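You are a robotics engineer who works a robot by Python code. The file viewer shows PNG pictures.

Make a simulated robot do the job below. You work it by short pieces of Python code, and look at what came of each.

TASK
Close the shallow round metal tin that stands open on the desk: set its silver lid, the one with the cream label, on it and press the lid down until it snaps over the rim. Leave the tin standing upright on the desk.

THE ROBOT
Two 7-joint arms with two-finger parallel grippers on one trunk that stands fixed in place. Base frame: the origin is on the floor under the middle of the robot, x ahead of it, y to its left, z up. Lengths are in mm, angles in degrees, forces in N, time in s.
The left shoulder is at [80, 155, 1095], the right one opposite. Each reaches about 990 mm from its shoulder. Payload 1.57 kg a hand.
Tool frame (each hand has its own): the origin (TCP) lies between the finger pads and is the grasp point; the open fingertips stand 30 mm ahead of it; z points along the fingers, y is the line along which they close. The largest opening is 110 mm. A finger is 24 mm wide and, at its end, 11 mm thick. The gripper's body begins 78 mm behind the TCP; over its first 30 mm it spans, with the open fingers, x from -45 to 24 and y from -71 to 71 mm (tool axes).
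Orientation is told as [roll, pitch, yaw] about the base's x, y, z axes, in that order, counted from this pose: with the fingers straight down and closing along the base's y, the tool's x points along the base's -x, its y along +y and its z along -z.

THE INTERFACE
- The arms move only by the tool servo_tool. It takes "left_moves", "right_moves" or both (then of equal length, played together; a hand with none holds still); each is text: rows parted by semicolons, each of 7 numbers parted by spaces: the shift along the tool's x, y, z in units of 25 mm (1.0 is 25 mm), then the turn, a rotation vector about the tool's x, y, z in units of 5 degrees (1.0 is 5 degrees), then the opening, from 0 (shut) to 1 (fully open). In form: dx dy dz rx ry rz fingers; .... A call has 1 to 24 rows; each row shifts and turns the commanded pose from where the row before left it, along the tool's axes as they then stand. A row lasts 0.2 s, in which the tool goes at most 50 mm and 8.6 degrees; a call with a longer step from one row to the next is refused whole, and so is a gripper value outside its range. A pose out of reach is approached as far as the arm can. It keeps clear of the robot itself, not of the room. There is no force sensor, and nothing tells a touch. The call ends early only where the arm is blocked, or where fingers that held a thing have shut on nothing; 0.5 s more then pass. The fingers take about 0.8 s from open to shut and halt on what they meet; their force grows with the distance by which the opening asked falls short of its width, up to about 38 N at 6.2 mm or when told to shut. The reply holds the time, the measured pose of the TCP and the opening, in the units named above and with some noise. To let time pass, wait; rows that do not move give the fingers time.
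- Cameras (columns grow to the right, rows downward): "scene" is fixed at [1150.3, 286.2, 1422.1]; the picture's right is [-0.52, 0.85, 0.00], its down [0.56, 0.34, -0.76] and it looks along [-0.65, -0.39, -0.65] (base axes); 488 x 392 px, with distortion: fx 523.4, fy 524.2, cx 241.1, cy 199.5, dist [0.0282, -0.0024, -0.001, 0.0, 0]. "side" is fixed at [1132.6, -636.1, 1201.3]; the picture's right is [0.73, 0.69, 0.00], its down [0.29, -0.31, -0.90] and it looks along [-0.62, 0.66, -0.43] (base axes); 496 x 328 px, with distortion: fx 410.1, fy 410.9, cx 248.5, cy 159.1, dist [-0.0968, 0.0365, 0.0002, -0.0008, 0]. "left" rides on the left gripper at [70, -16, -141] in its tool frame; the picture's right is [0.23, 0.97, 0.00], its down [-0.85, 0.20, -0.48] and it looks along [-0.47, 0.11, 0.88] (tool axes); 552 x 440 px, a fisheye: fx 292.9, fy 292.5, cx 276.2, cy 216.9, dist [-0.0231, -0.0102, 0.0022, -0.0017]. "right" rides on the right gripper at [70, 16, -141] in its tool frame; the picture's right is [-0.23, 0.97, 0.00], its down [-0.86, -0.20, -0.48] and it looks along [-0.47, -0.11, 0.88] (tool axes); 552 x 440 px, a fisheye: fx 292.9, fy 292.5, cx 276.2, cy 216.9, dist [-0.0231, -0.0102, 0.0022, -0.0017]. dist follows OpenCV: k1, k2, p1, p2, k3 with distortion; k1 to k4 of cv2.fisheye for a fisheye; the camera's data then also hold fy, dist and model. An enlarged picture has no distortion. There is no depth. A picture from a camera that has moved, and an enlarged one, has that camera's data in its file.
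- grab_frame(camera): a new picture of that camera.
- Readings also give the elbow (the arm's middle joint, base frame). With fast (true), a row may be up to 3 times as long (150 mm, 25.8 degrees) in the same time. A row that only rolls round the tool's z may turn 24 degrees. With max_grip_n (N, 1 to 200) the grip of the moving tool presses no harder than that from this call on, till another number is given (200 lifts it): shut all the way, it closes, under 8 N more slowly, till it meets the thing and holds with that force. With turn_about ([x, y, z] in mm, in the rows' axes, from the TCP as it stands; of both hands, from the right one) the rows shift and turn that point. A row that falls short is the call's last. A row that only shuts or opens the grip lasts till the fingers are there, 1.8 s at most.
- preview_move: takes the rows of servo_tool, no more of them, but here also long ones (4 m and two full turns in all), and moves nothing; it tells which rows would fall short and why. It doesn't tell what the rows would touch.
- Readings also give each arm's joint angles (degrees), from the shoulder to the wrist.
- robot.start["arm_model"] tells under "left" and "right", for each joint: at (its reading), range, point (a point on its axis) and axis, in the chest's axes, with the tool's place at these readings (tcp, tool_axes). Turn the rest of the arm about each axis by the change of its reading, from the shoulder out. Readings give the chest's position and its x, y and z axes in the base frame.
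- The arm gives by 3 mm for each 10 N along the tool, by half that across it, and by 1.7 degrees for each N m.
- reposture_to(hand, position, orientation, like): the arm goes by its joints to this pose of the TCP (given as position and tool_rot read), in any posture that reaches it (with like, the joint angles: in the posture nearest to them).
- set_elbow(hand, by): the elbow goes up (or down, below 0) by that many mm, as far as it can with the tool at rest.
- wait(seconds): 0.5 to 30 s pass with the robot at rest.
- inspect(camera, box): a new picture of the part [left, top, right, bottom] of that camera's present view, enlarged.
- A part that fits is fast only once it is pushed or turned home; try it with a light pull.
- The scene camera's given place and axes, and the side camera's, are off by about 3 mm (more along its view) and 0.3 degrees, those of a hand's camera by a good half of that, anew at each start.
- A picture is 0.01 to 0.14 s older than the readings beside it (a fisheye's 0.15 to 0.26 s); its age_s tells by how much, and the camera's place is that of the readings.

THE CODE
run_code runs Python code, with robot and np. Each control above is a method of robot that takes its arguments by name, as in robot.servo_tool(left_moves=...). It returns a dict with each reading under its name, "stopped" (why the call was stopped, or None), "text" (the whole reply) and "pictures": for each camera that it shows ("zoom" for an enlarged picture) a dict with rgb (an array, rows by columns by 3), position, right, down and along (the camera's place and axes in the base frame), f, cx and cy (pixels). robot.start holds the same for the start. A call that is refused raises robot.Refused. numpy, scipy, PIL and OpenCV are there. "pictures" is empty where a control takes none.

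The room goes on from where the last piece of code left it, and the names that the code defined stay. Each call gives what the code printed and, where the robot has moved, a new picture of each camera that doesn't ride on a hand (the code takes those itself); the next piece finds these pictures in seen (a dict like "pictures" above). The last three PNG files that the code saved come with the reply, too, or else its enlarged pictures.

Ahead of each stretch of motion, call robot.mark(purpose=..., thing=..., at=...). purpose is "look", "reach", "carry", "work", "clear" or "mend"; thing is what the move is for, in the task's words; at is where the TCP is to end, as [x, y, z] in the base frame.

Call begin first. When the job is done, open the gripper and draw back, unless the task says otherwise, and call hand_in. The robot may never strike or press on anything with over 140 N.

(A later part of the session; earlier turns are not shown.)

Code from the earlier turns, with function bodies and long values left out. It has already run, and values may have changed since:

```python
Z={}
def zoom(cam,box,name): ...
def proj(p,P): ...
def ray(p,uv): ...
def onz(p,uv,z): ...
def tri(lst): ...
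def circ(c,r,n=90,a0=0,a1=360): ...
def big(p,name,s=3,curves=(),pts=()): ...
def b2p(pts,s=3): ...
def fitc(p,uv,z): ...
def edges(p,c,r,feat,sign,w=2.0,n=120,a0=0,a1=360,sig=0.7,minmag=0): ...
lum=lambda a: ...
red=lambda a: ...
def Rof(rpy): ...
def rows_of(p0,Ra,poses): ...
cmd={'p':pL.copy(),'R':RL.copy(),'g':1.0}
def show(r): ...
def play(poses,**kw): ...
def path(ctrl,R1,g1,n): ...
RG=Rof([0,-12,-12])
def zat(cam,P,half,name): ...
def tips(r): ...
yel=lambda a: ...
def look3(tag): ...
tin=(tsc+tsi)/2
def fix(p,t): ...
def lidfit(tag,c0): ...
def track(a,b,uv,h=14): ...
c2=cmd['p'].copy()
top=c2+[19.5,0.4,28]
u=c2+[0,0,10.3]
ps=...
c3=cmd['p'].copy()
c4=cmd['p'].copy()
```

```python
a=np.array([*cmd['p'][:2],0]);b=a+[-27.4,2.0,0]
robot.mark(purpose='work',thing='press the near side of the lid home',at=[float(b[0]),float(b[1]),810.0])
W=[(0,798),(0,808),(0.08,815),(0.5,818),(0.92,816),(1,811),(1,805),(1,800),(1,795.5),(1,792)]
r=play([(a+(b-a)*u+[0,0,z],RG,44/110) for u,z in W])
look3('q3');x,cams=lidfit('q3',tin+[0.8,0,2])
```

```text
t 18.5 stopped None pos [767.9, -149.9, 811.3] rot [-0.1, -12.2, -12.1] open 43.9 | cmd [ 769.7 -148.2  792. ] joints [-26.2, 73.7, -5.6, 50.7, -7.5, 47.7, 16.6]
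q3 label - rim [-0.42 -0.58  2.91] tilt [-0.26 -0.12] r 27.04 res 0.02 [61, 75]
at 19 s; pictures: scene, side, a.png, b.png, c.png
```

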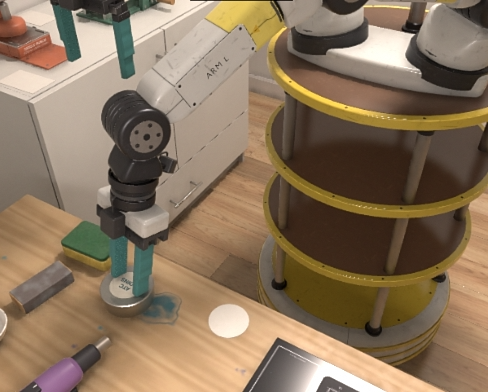

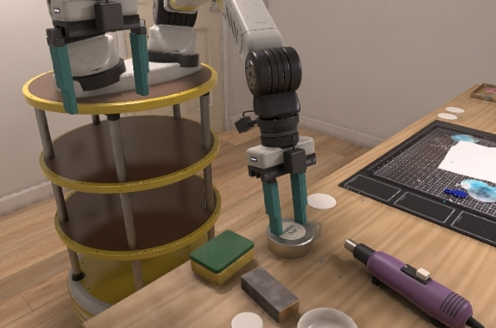

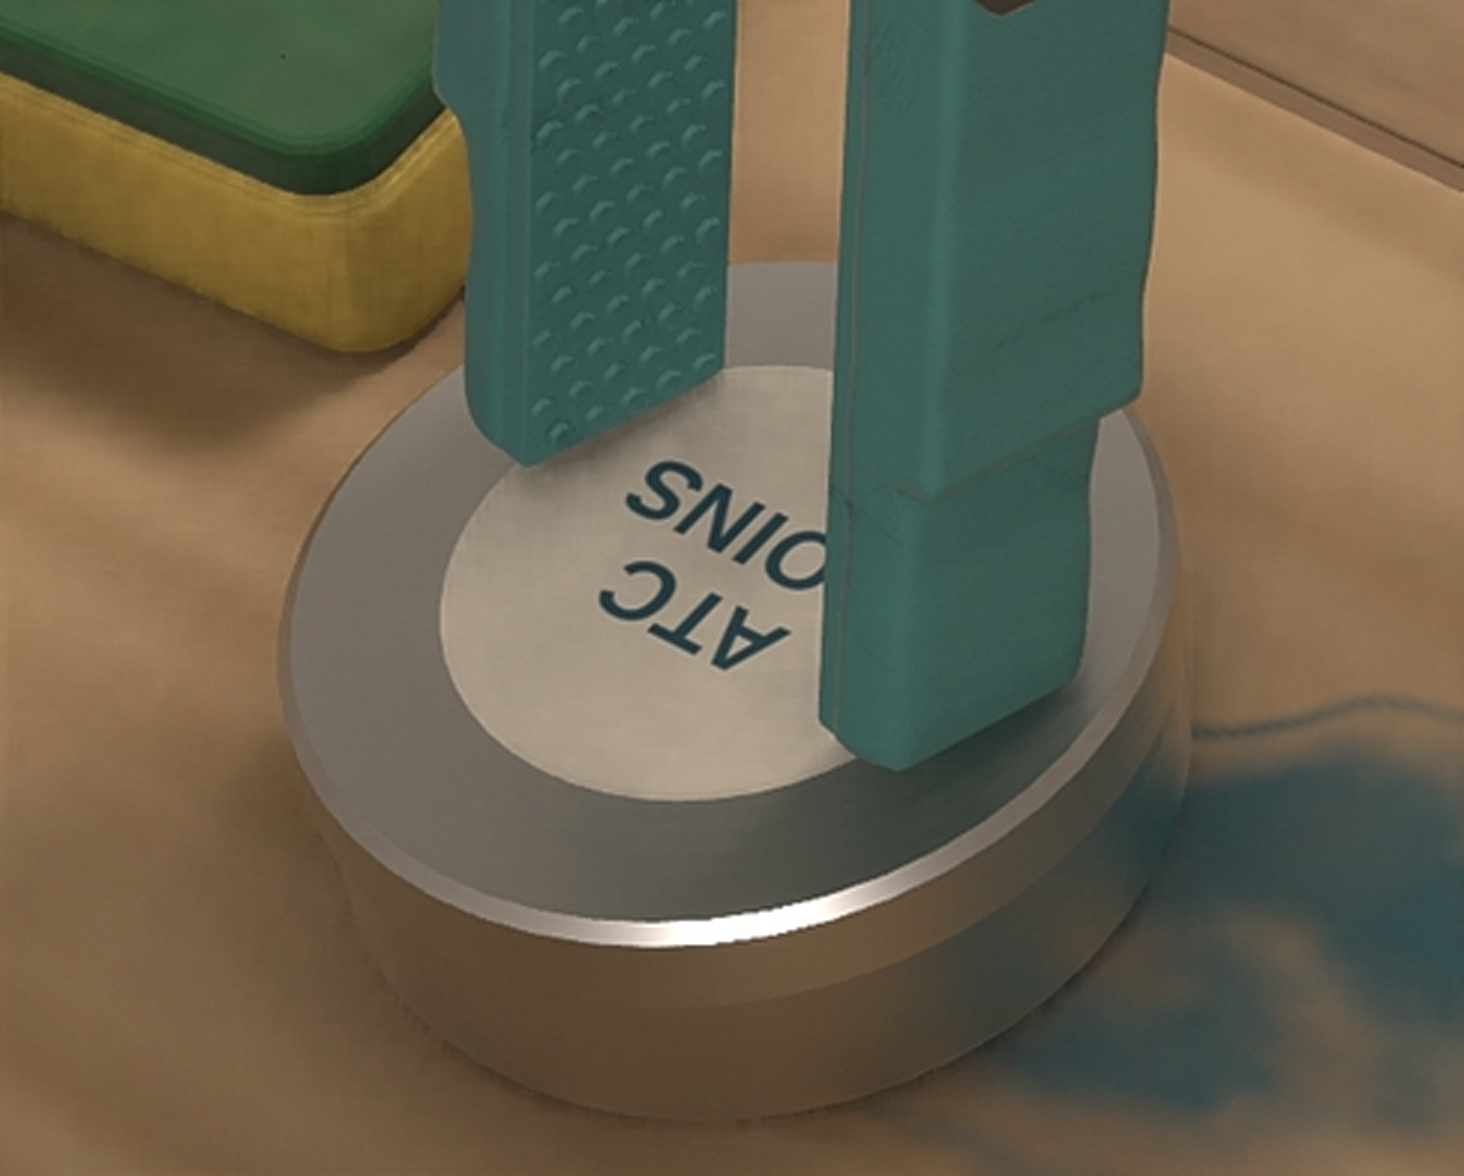

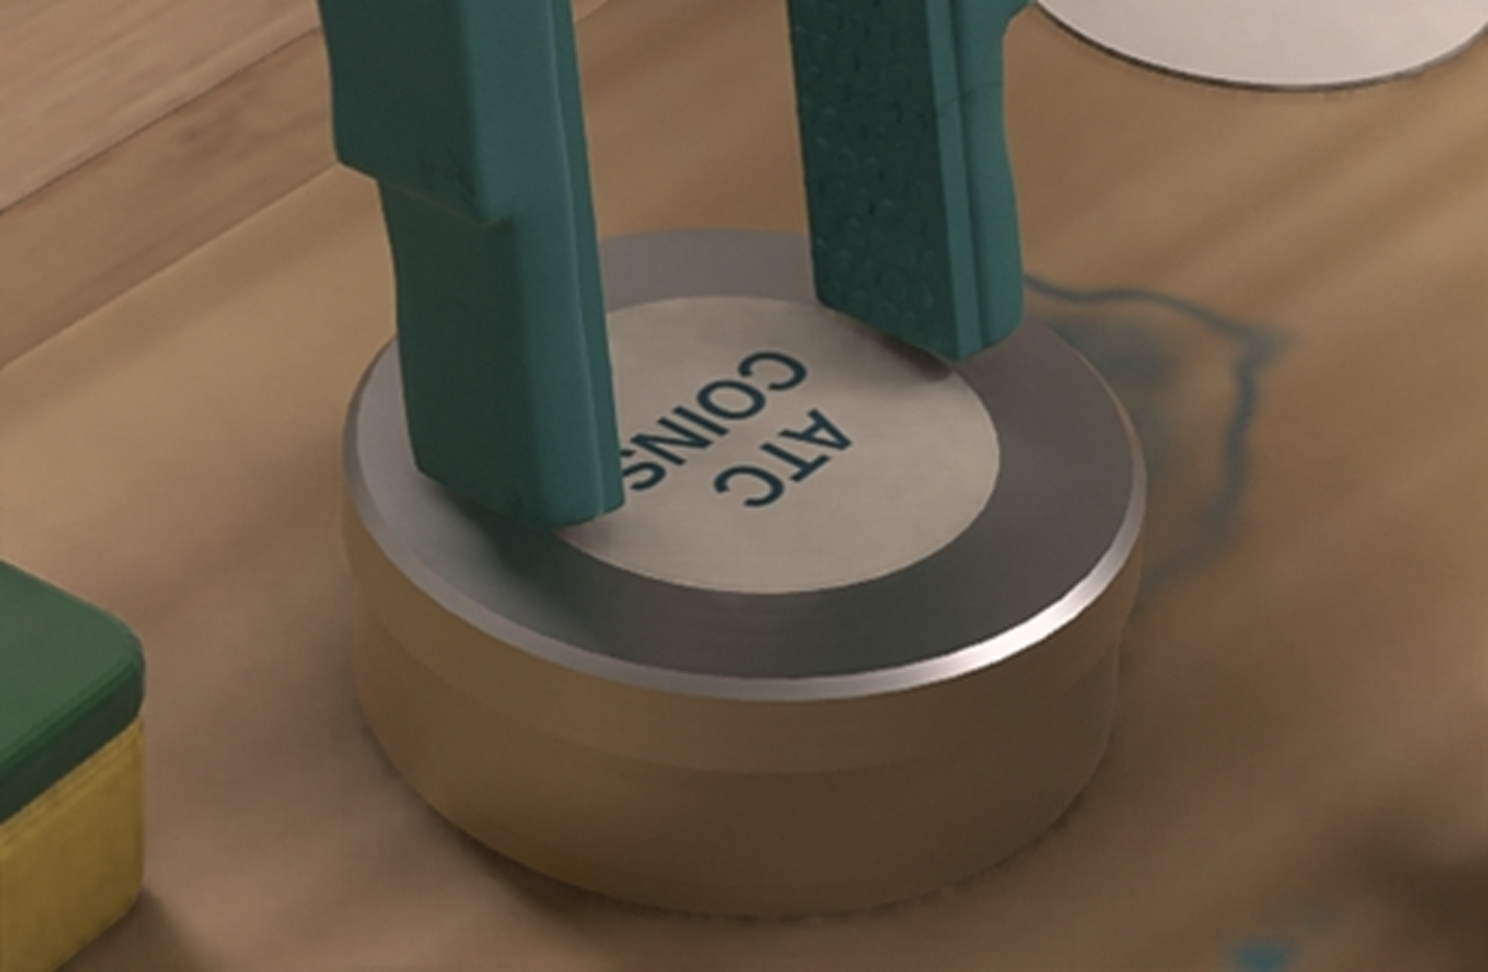

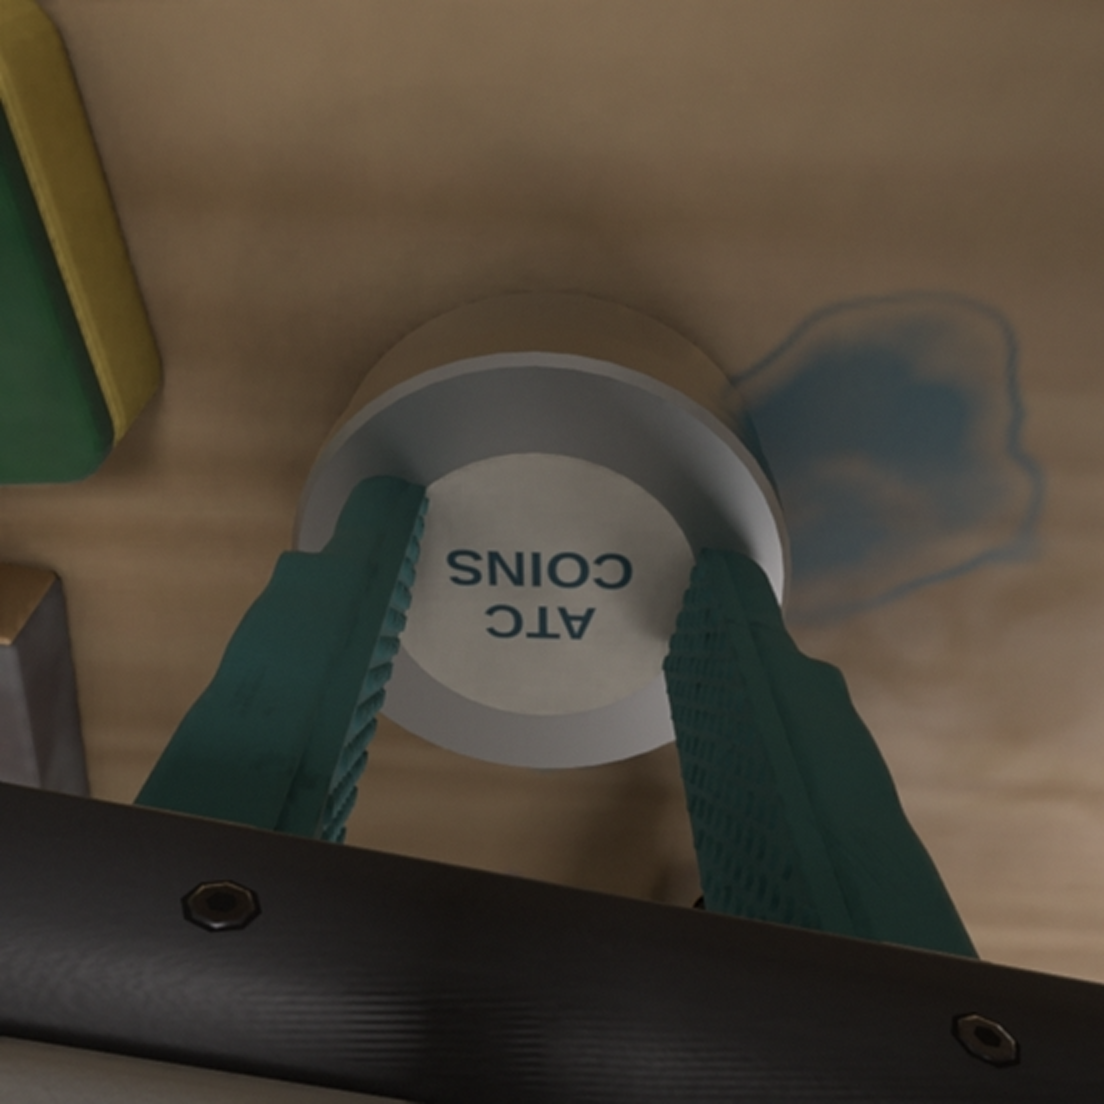

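```python
a=np.array([*cmd['p'][:2],0]);b=np.array([777.0,-151.0,0])
robot.mark(purpose='work',thing='try the lid with a light pull',at=[777.0,-151.0,811.0])
W=[(0,801,44),(0,811,44),(0.3,817,70),(0.8,818,98),(1,817,98),(1,815,98)]
r=play([(a+(b-a)*u+[0,0,z],RG,g/110) for u,z,g in W])
look3('u');x,cams=lidfit('u',tin+[0,0,3])
```

```text
t 20.0 stopped None pos [775.2, -151.8, 817.0] rot [-0.1, -11.8, -12.2] open 97.4 | cmd [ 777. -151.  815.] joints [-26.0, 74.3, -5.4, 48.1, -7.3, 49.8, 16.2]
u label - rim [-0.11 -0.72  3.28] tilt [-0.   -0.16] r 27.04 res 0.029 [96, 120]
at 20 s; pictures: scene, side, a.png, b.png, c.png
```

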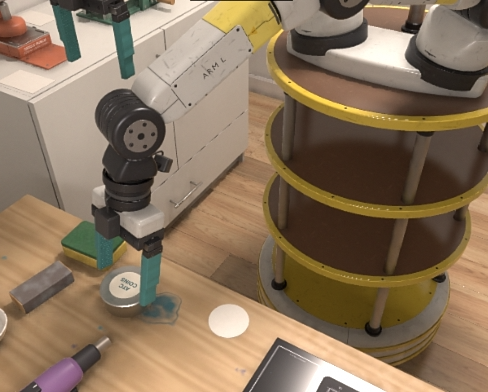

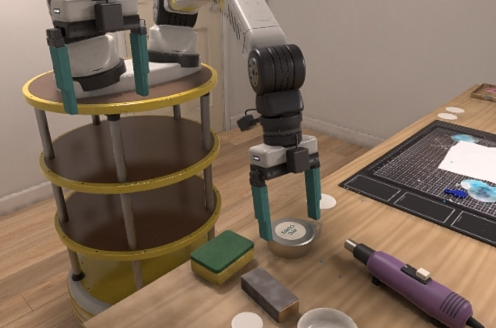

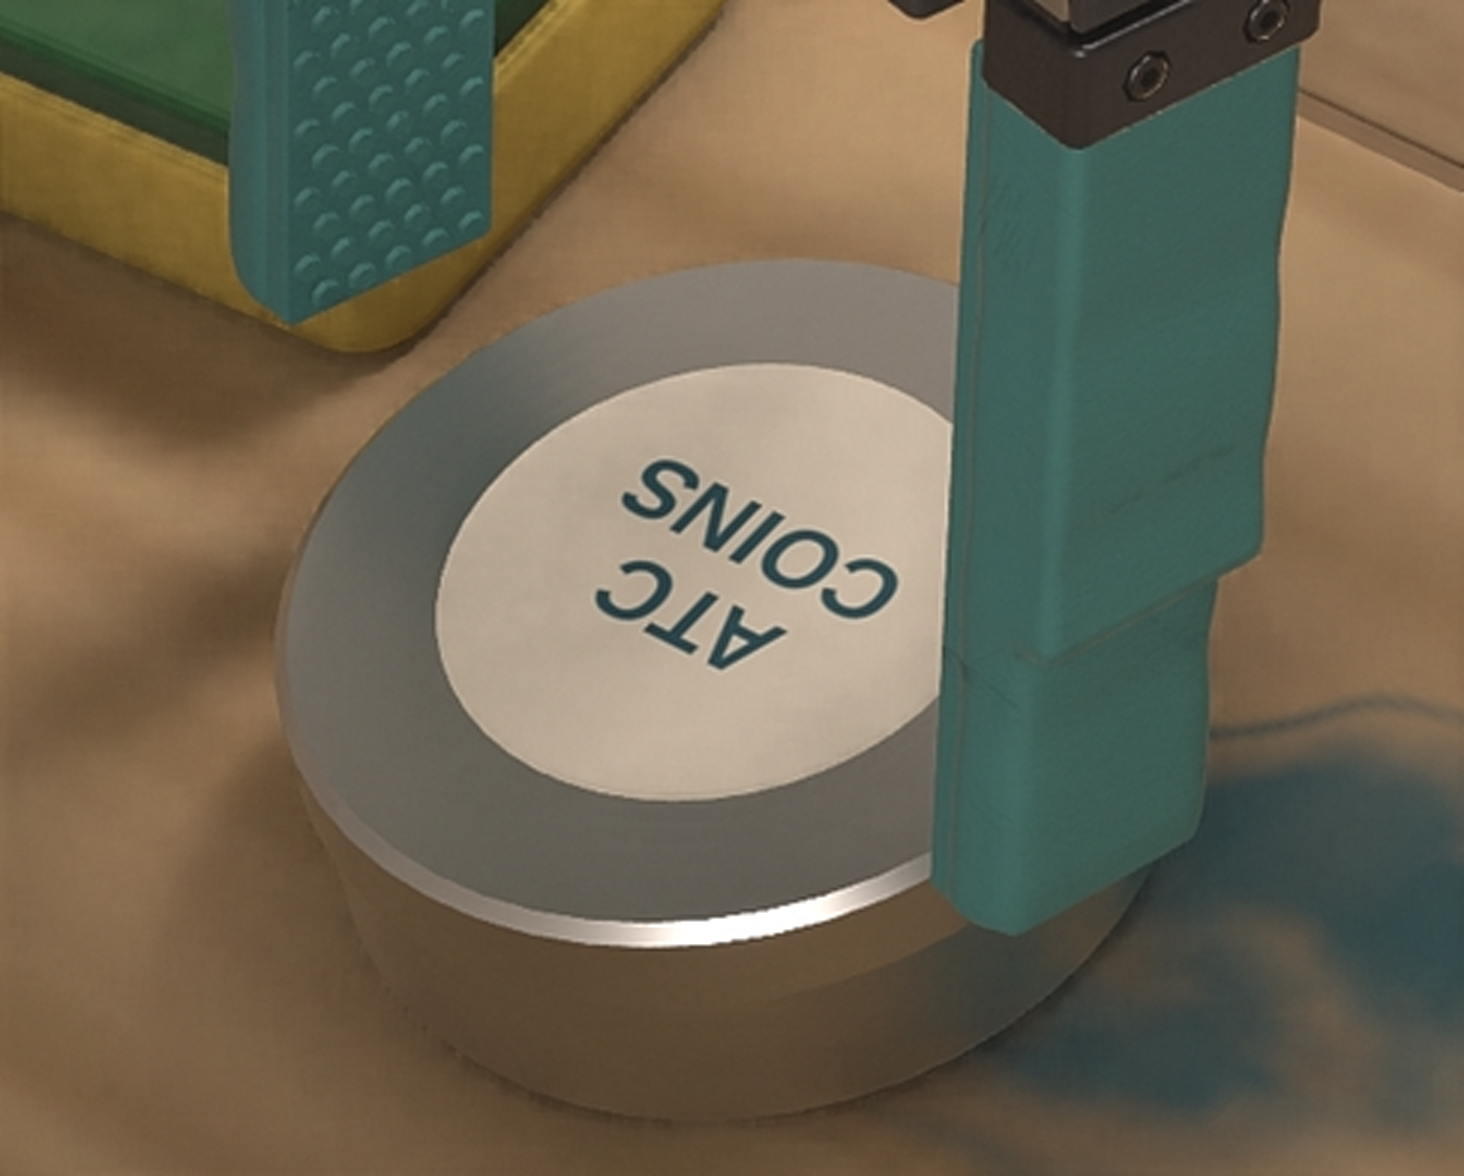

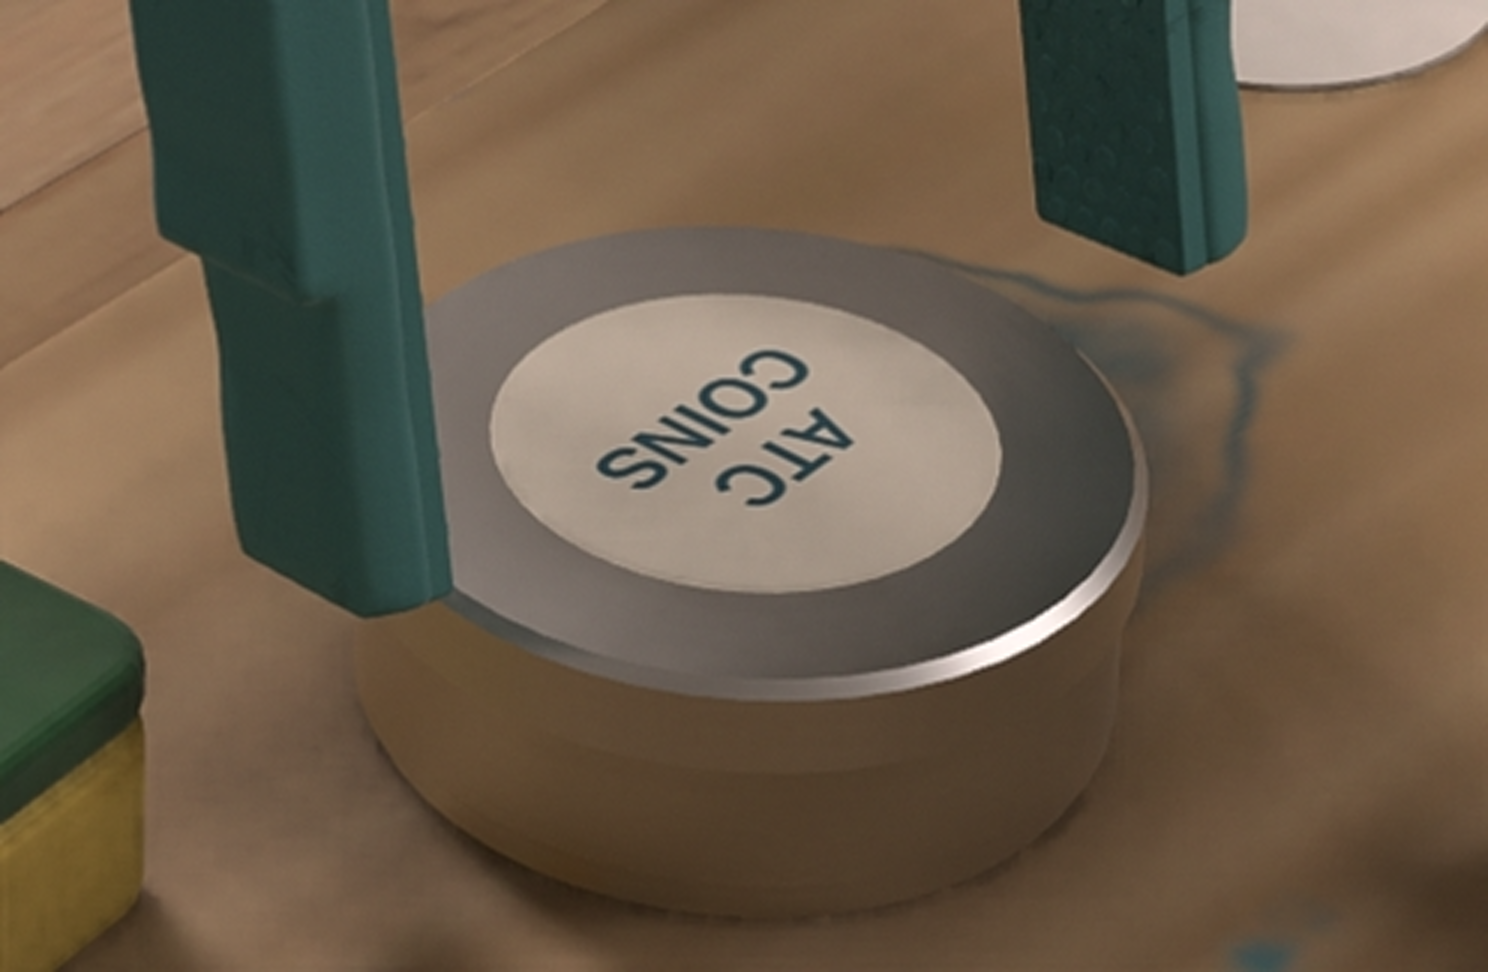

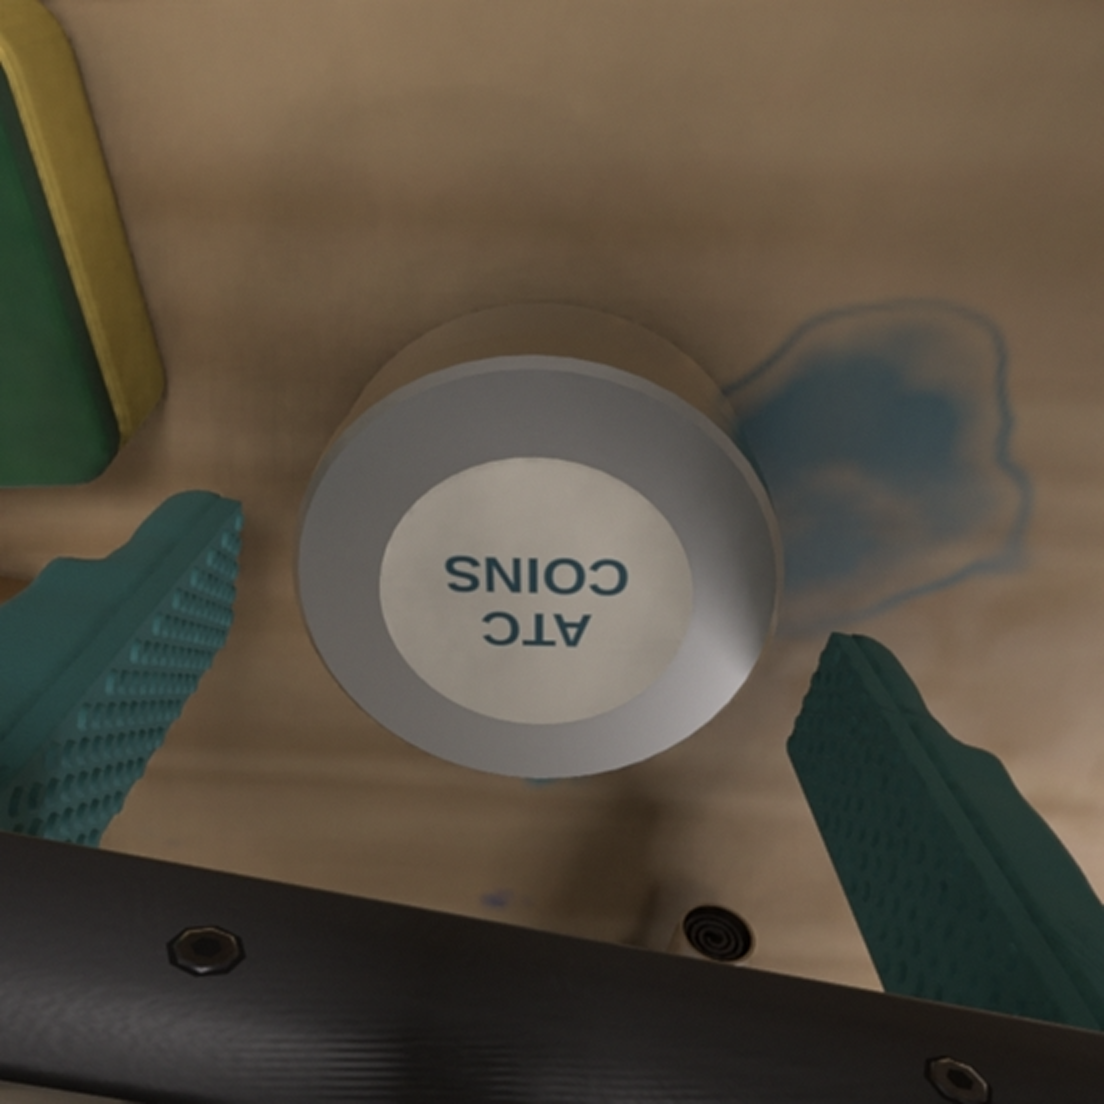

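```python
g=np.array([777.2,-151.3,802.6])
robot.mark(purpose='work',thing='try the lid with a light pull',at=[777.2,-151.3,812.6])
r=play([(g+[0,0,7],RG,98/110),(g+[0,0,2],RG,96/110),(g,RG,90/110),(g,RG,0.0),(g+[0,0,3],RG,0.0),(g+[0,0,7],RG,0.0),(g+[0,0,10],RG,0.0)])
look3('v');x,cams=lidfit('v',tin+[0,-0.7,12.5])
big(cams[1],'b',3,[circ(x[:3]-[0,0,3.28+26.5],41.15),circ(tin+[-0.1,-0.7,-26.5],41.15)])
```

```text
t 22.2 stopped None pos [773.6, -152.6, 814.6] rot [0.1, -12.2, -12.1] open 86.0 | cmd [ 777.2 -151.3  812.6] joints [-26.2, 74.4, -5.6, 48.6, -7.5, 49.0, 16.5]
v label - rim [-0.32 -0.77 12.99] tilt [-0.06 -0.02] r 27.05 res 0.026 [90, 120]
at 22 s; pictures: scene, side, a.png, c.png, b.png
```

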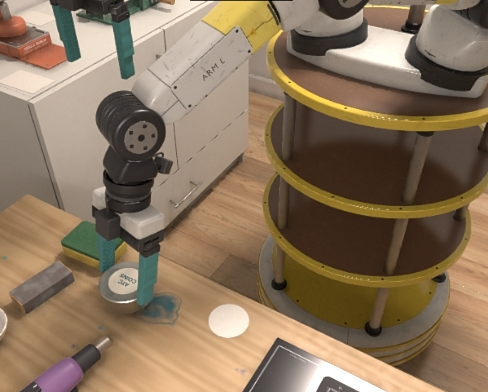

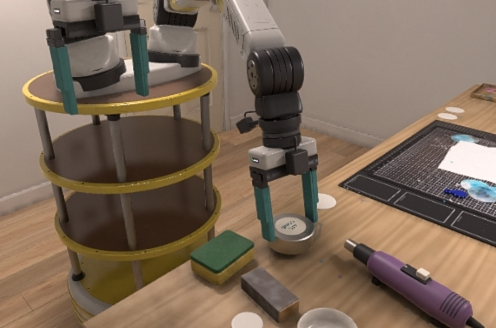

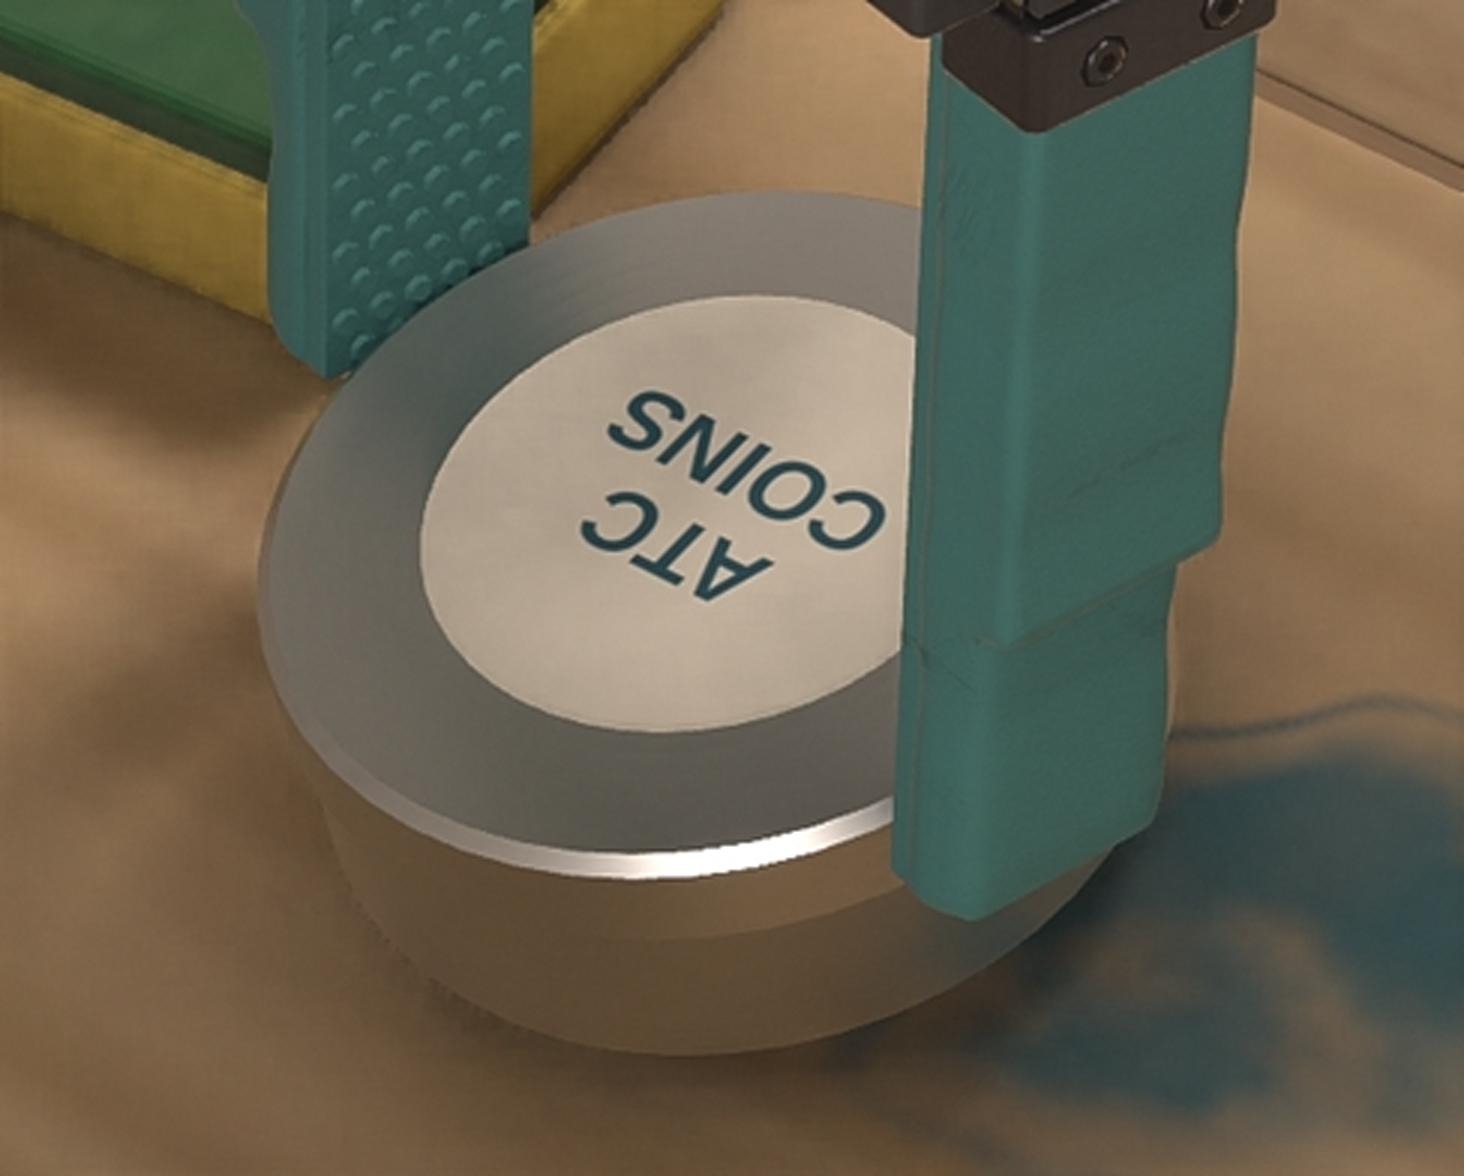

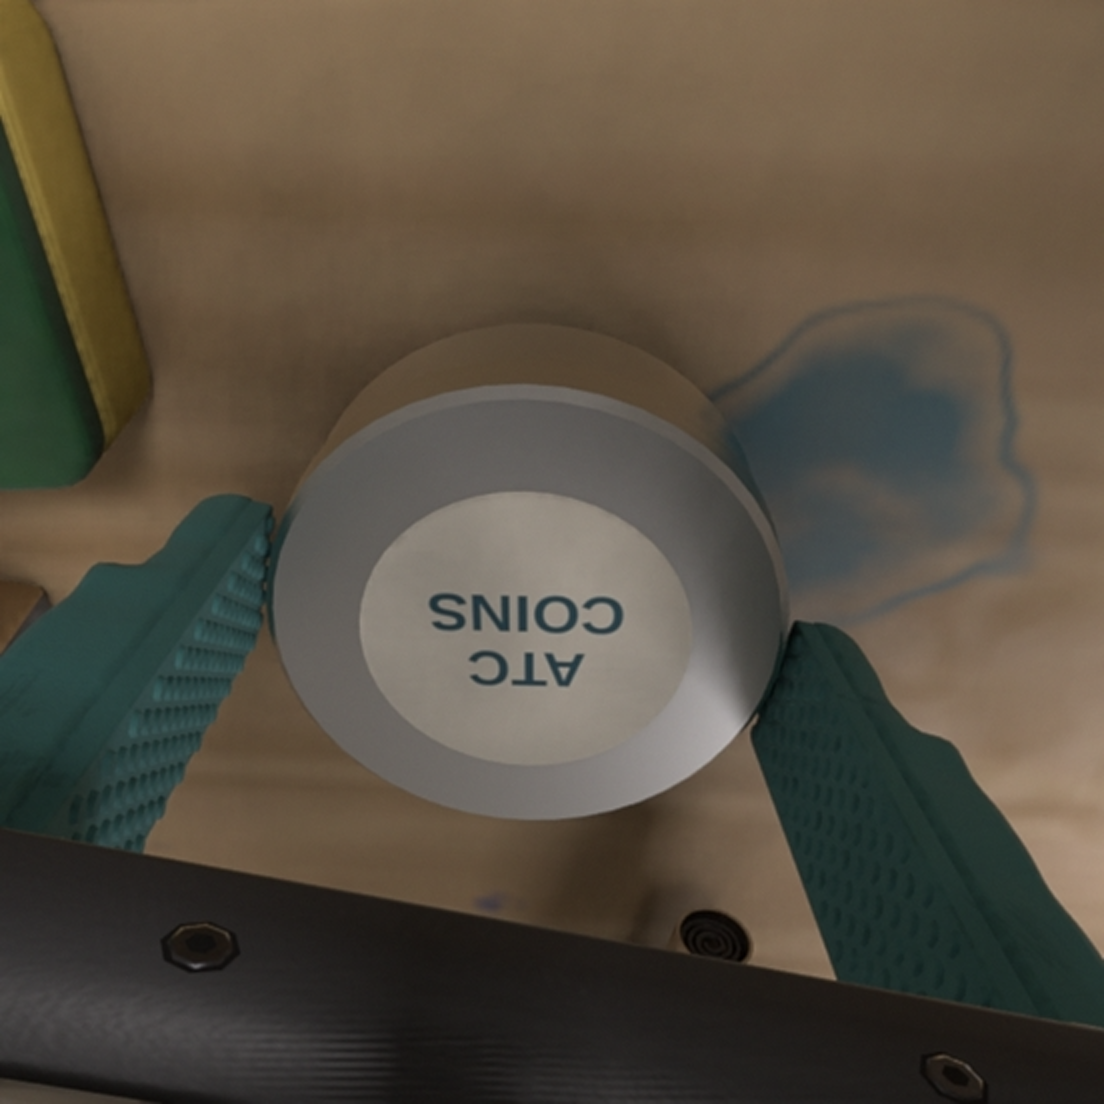

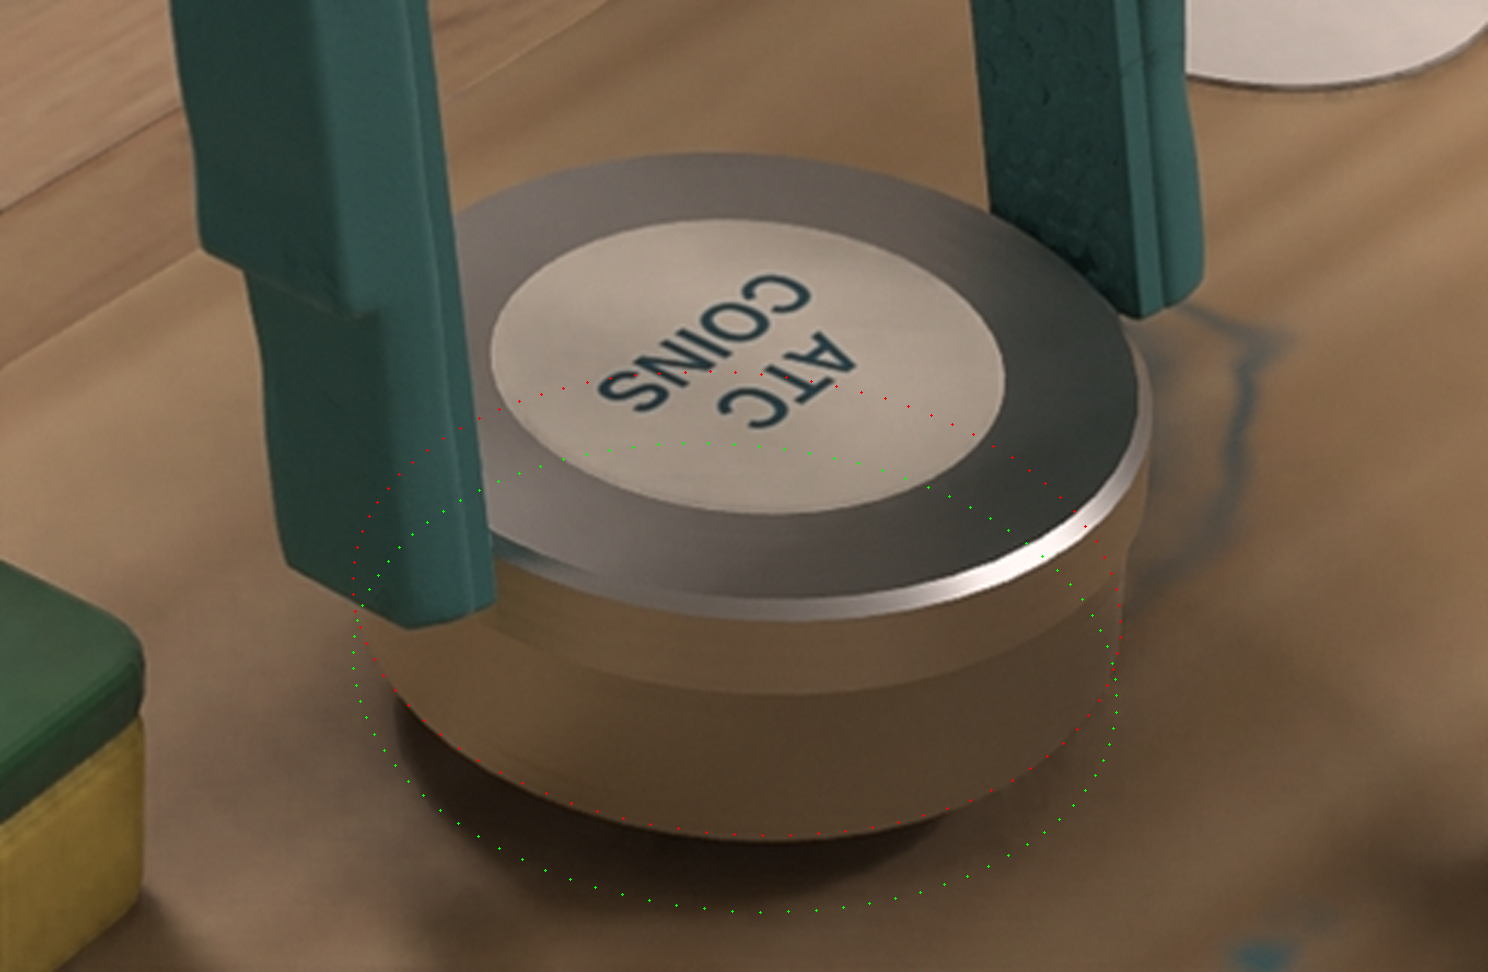

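```python
robot.mark(purpose='carry',thing='closed tin back onto the desk',at=[777.2,-151.3,802.0])
r=play([(g+[0,0,6],RG,0.0),(g+[0,0,2],RG,0.0),(g+[0,0,-0.7],RG,0.0),(g+[0,0,-0.7],RG,98/110)])
look3('w');x,cams=lidfit('w',tin+[0,-0.7,3.3])
```

```text
t 23.6 stopped None pos [775.3, -153.0, 802.2] rot [0.2, -12.0, -12.2] open 98.0 | cmd [ 777.2 -151.3  801.9] joints [-26.0, 75.8, -5.6, 47.5, -7.5, 48.9, 16.5]
w label - rim [ 0.44 -0.82  3.28] tilt [-0.02 -0.16] r 27.05 res 0.026 [100, 120]
at 24 s; pictures: scene, side, a.png, b.png, c.png
```

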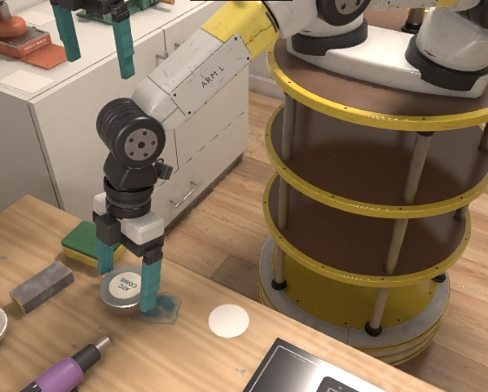

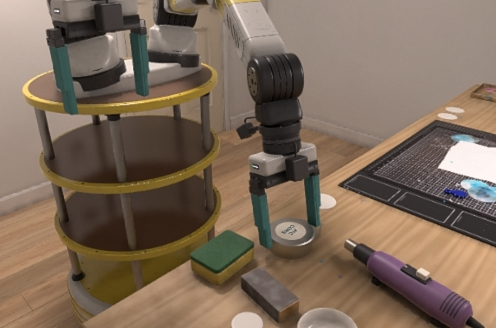

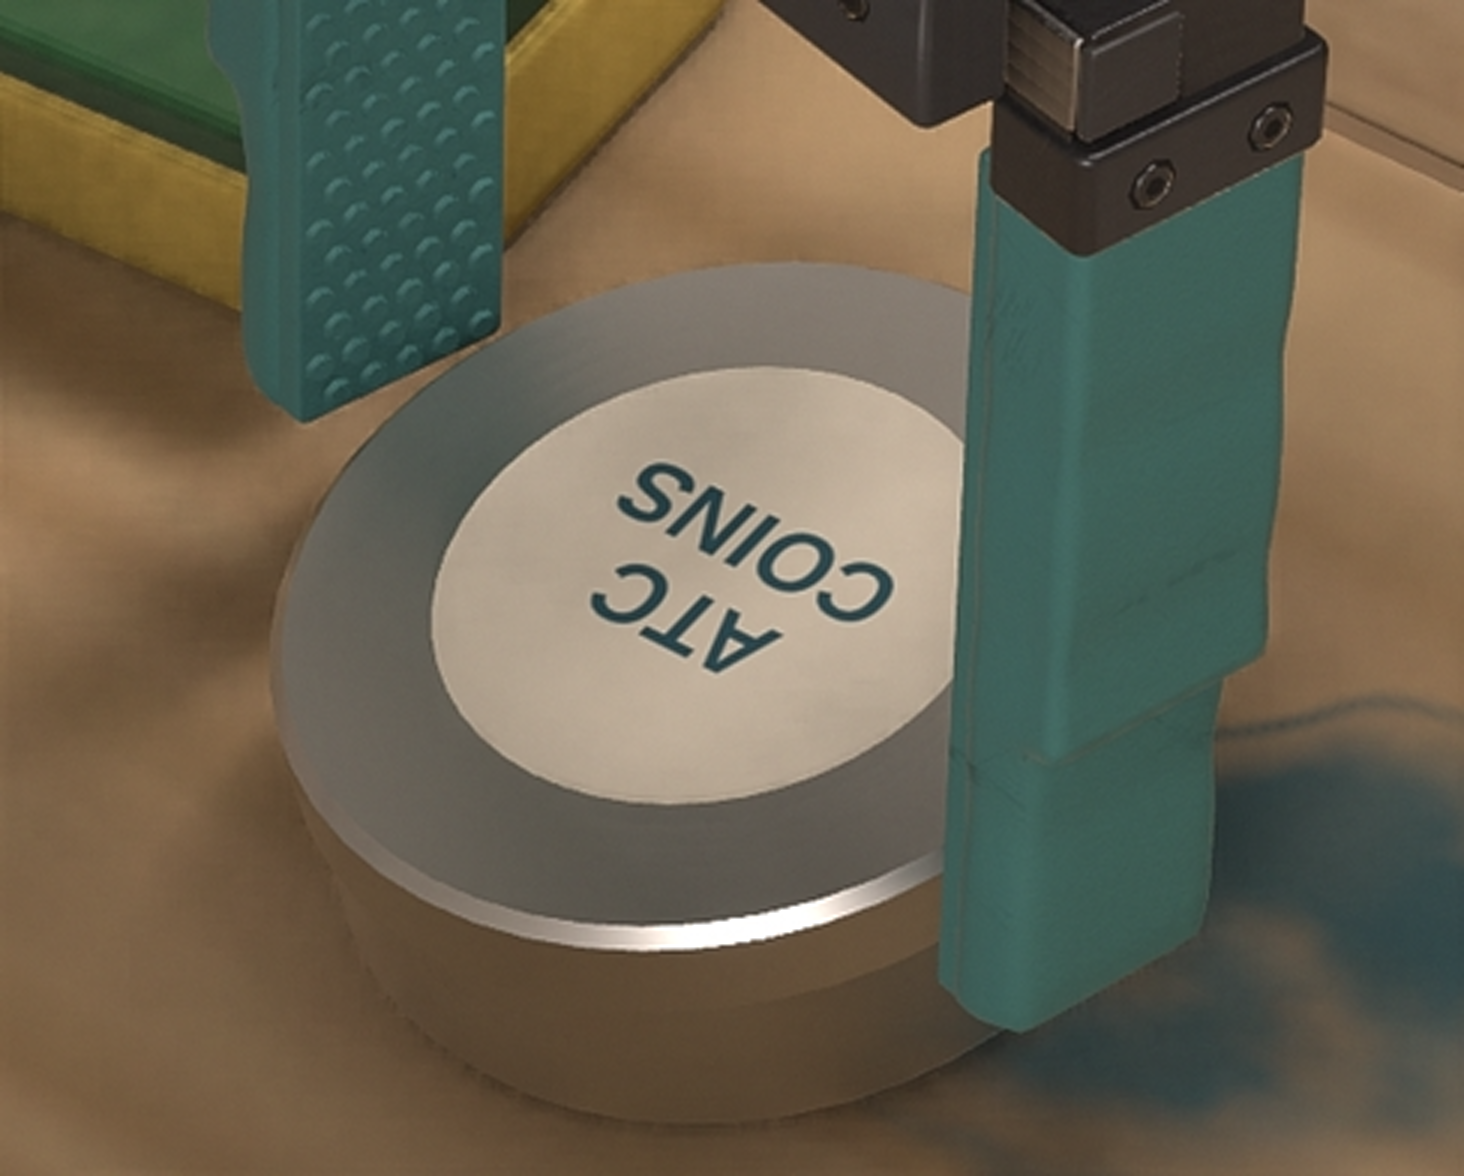

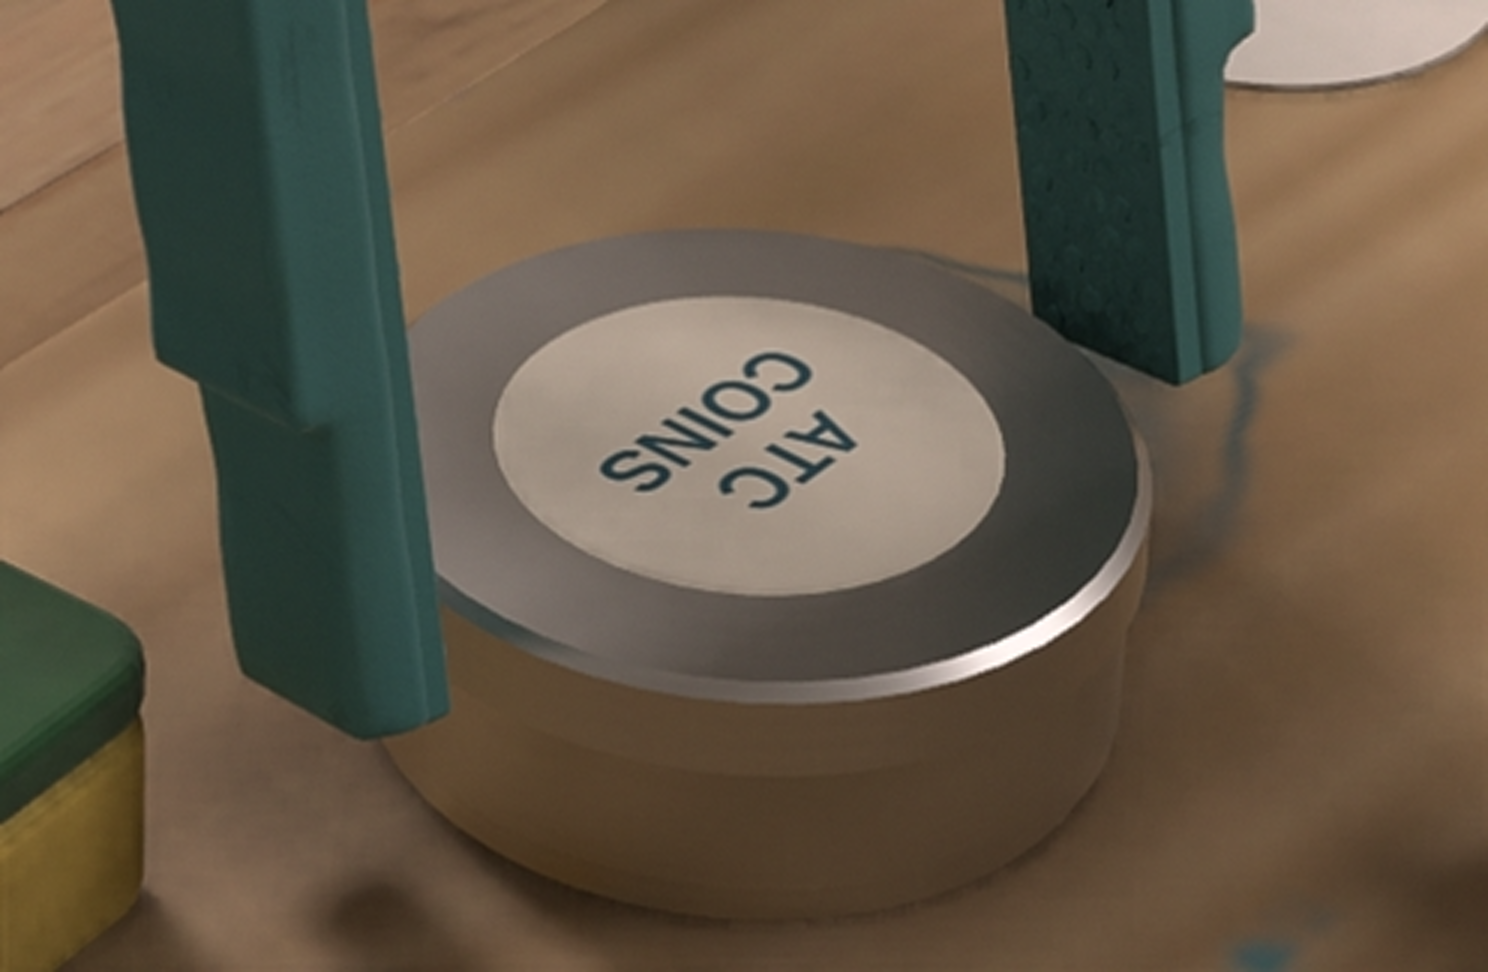

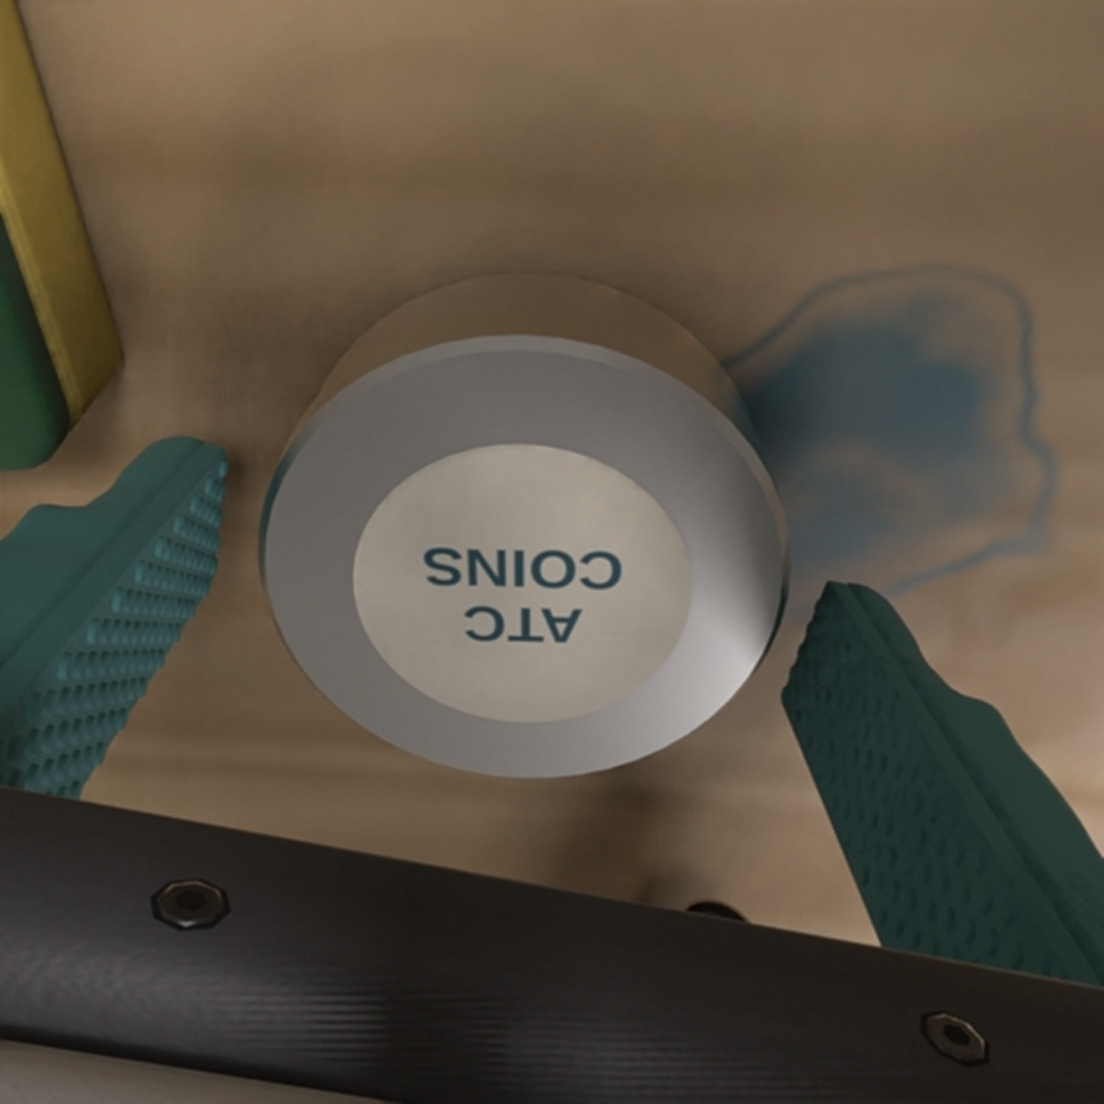

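```python
end=cmd['p']+[-60,30,140]
robot.mark(purpose='clear',thing='closed tin',at=[float(v) for v in np.round(end,1)])
r=play(path([cmd['p']+[0,0,100],end],RG,1.0,7))
zat('scene',tin,44,'e_sc');zat('side',tin+[0,0,-3],44,'e_si')
x,cams=lidfit('e',tin+[0.4,-0.8,3.3]);big(Z['e_sc'],'a',2);big(Z['e_si'],'b',2)
```

```text
t 25.5 stopped None pos [715.3, -121.0, 942.2] rot [0.0, -12.3, -11.9] open 109.9 | cmd [ 717.2 -121.3  941.9] joints [-28.9, 52.3, -6.4, 72.4, -8.1, 47.4, 17.4]
e label - rim [ 0.45 -0.83  3.29] tilt [ 0.01 -0.18] r 27.03 res 0.024 [120, 120]
at 25 s; pictures: scene, side, a.png, b.png
```

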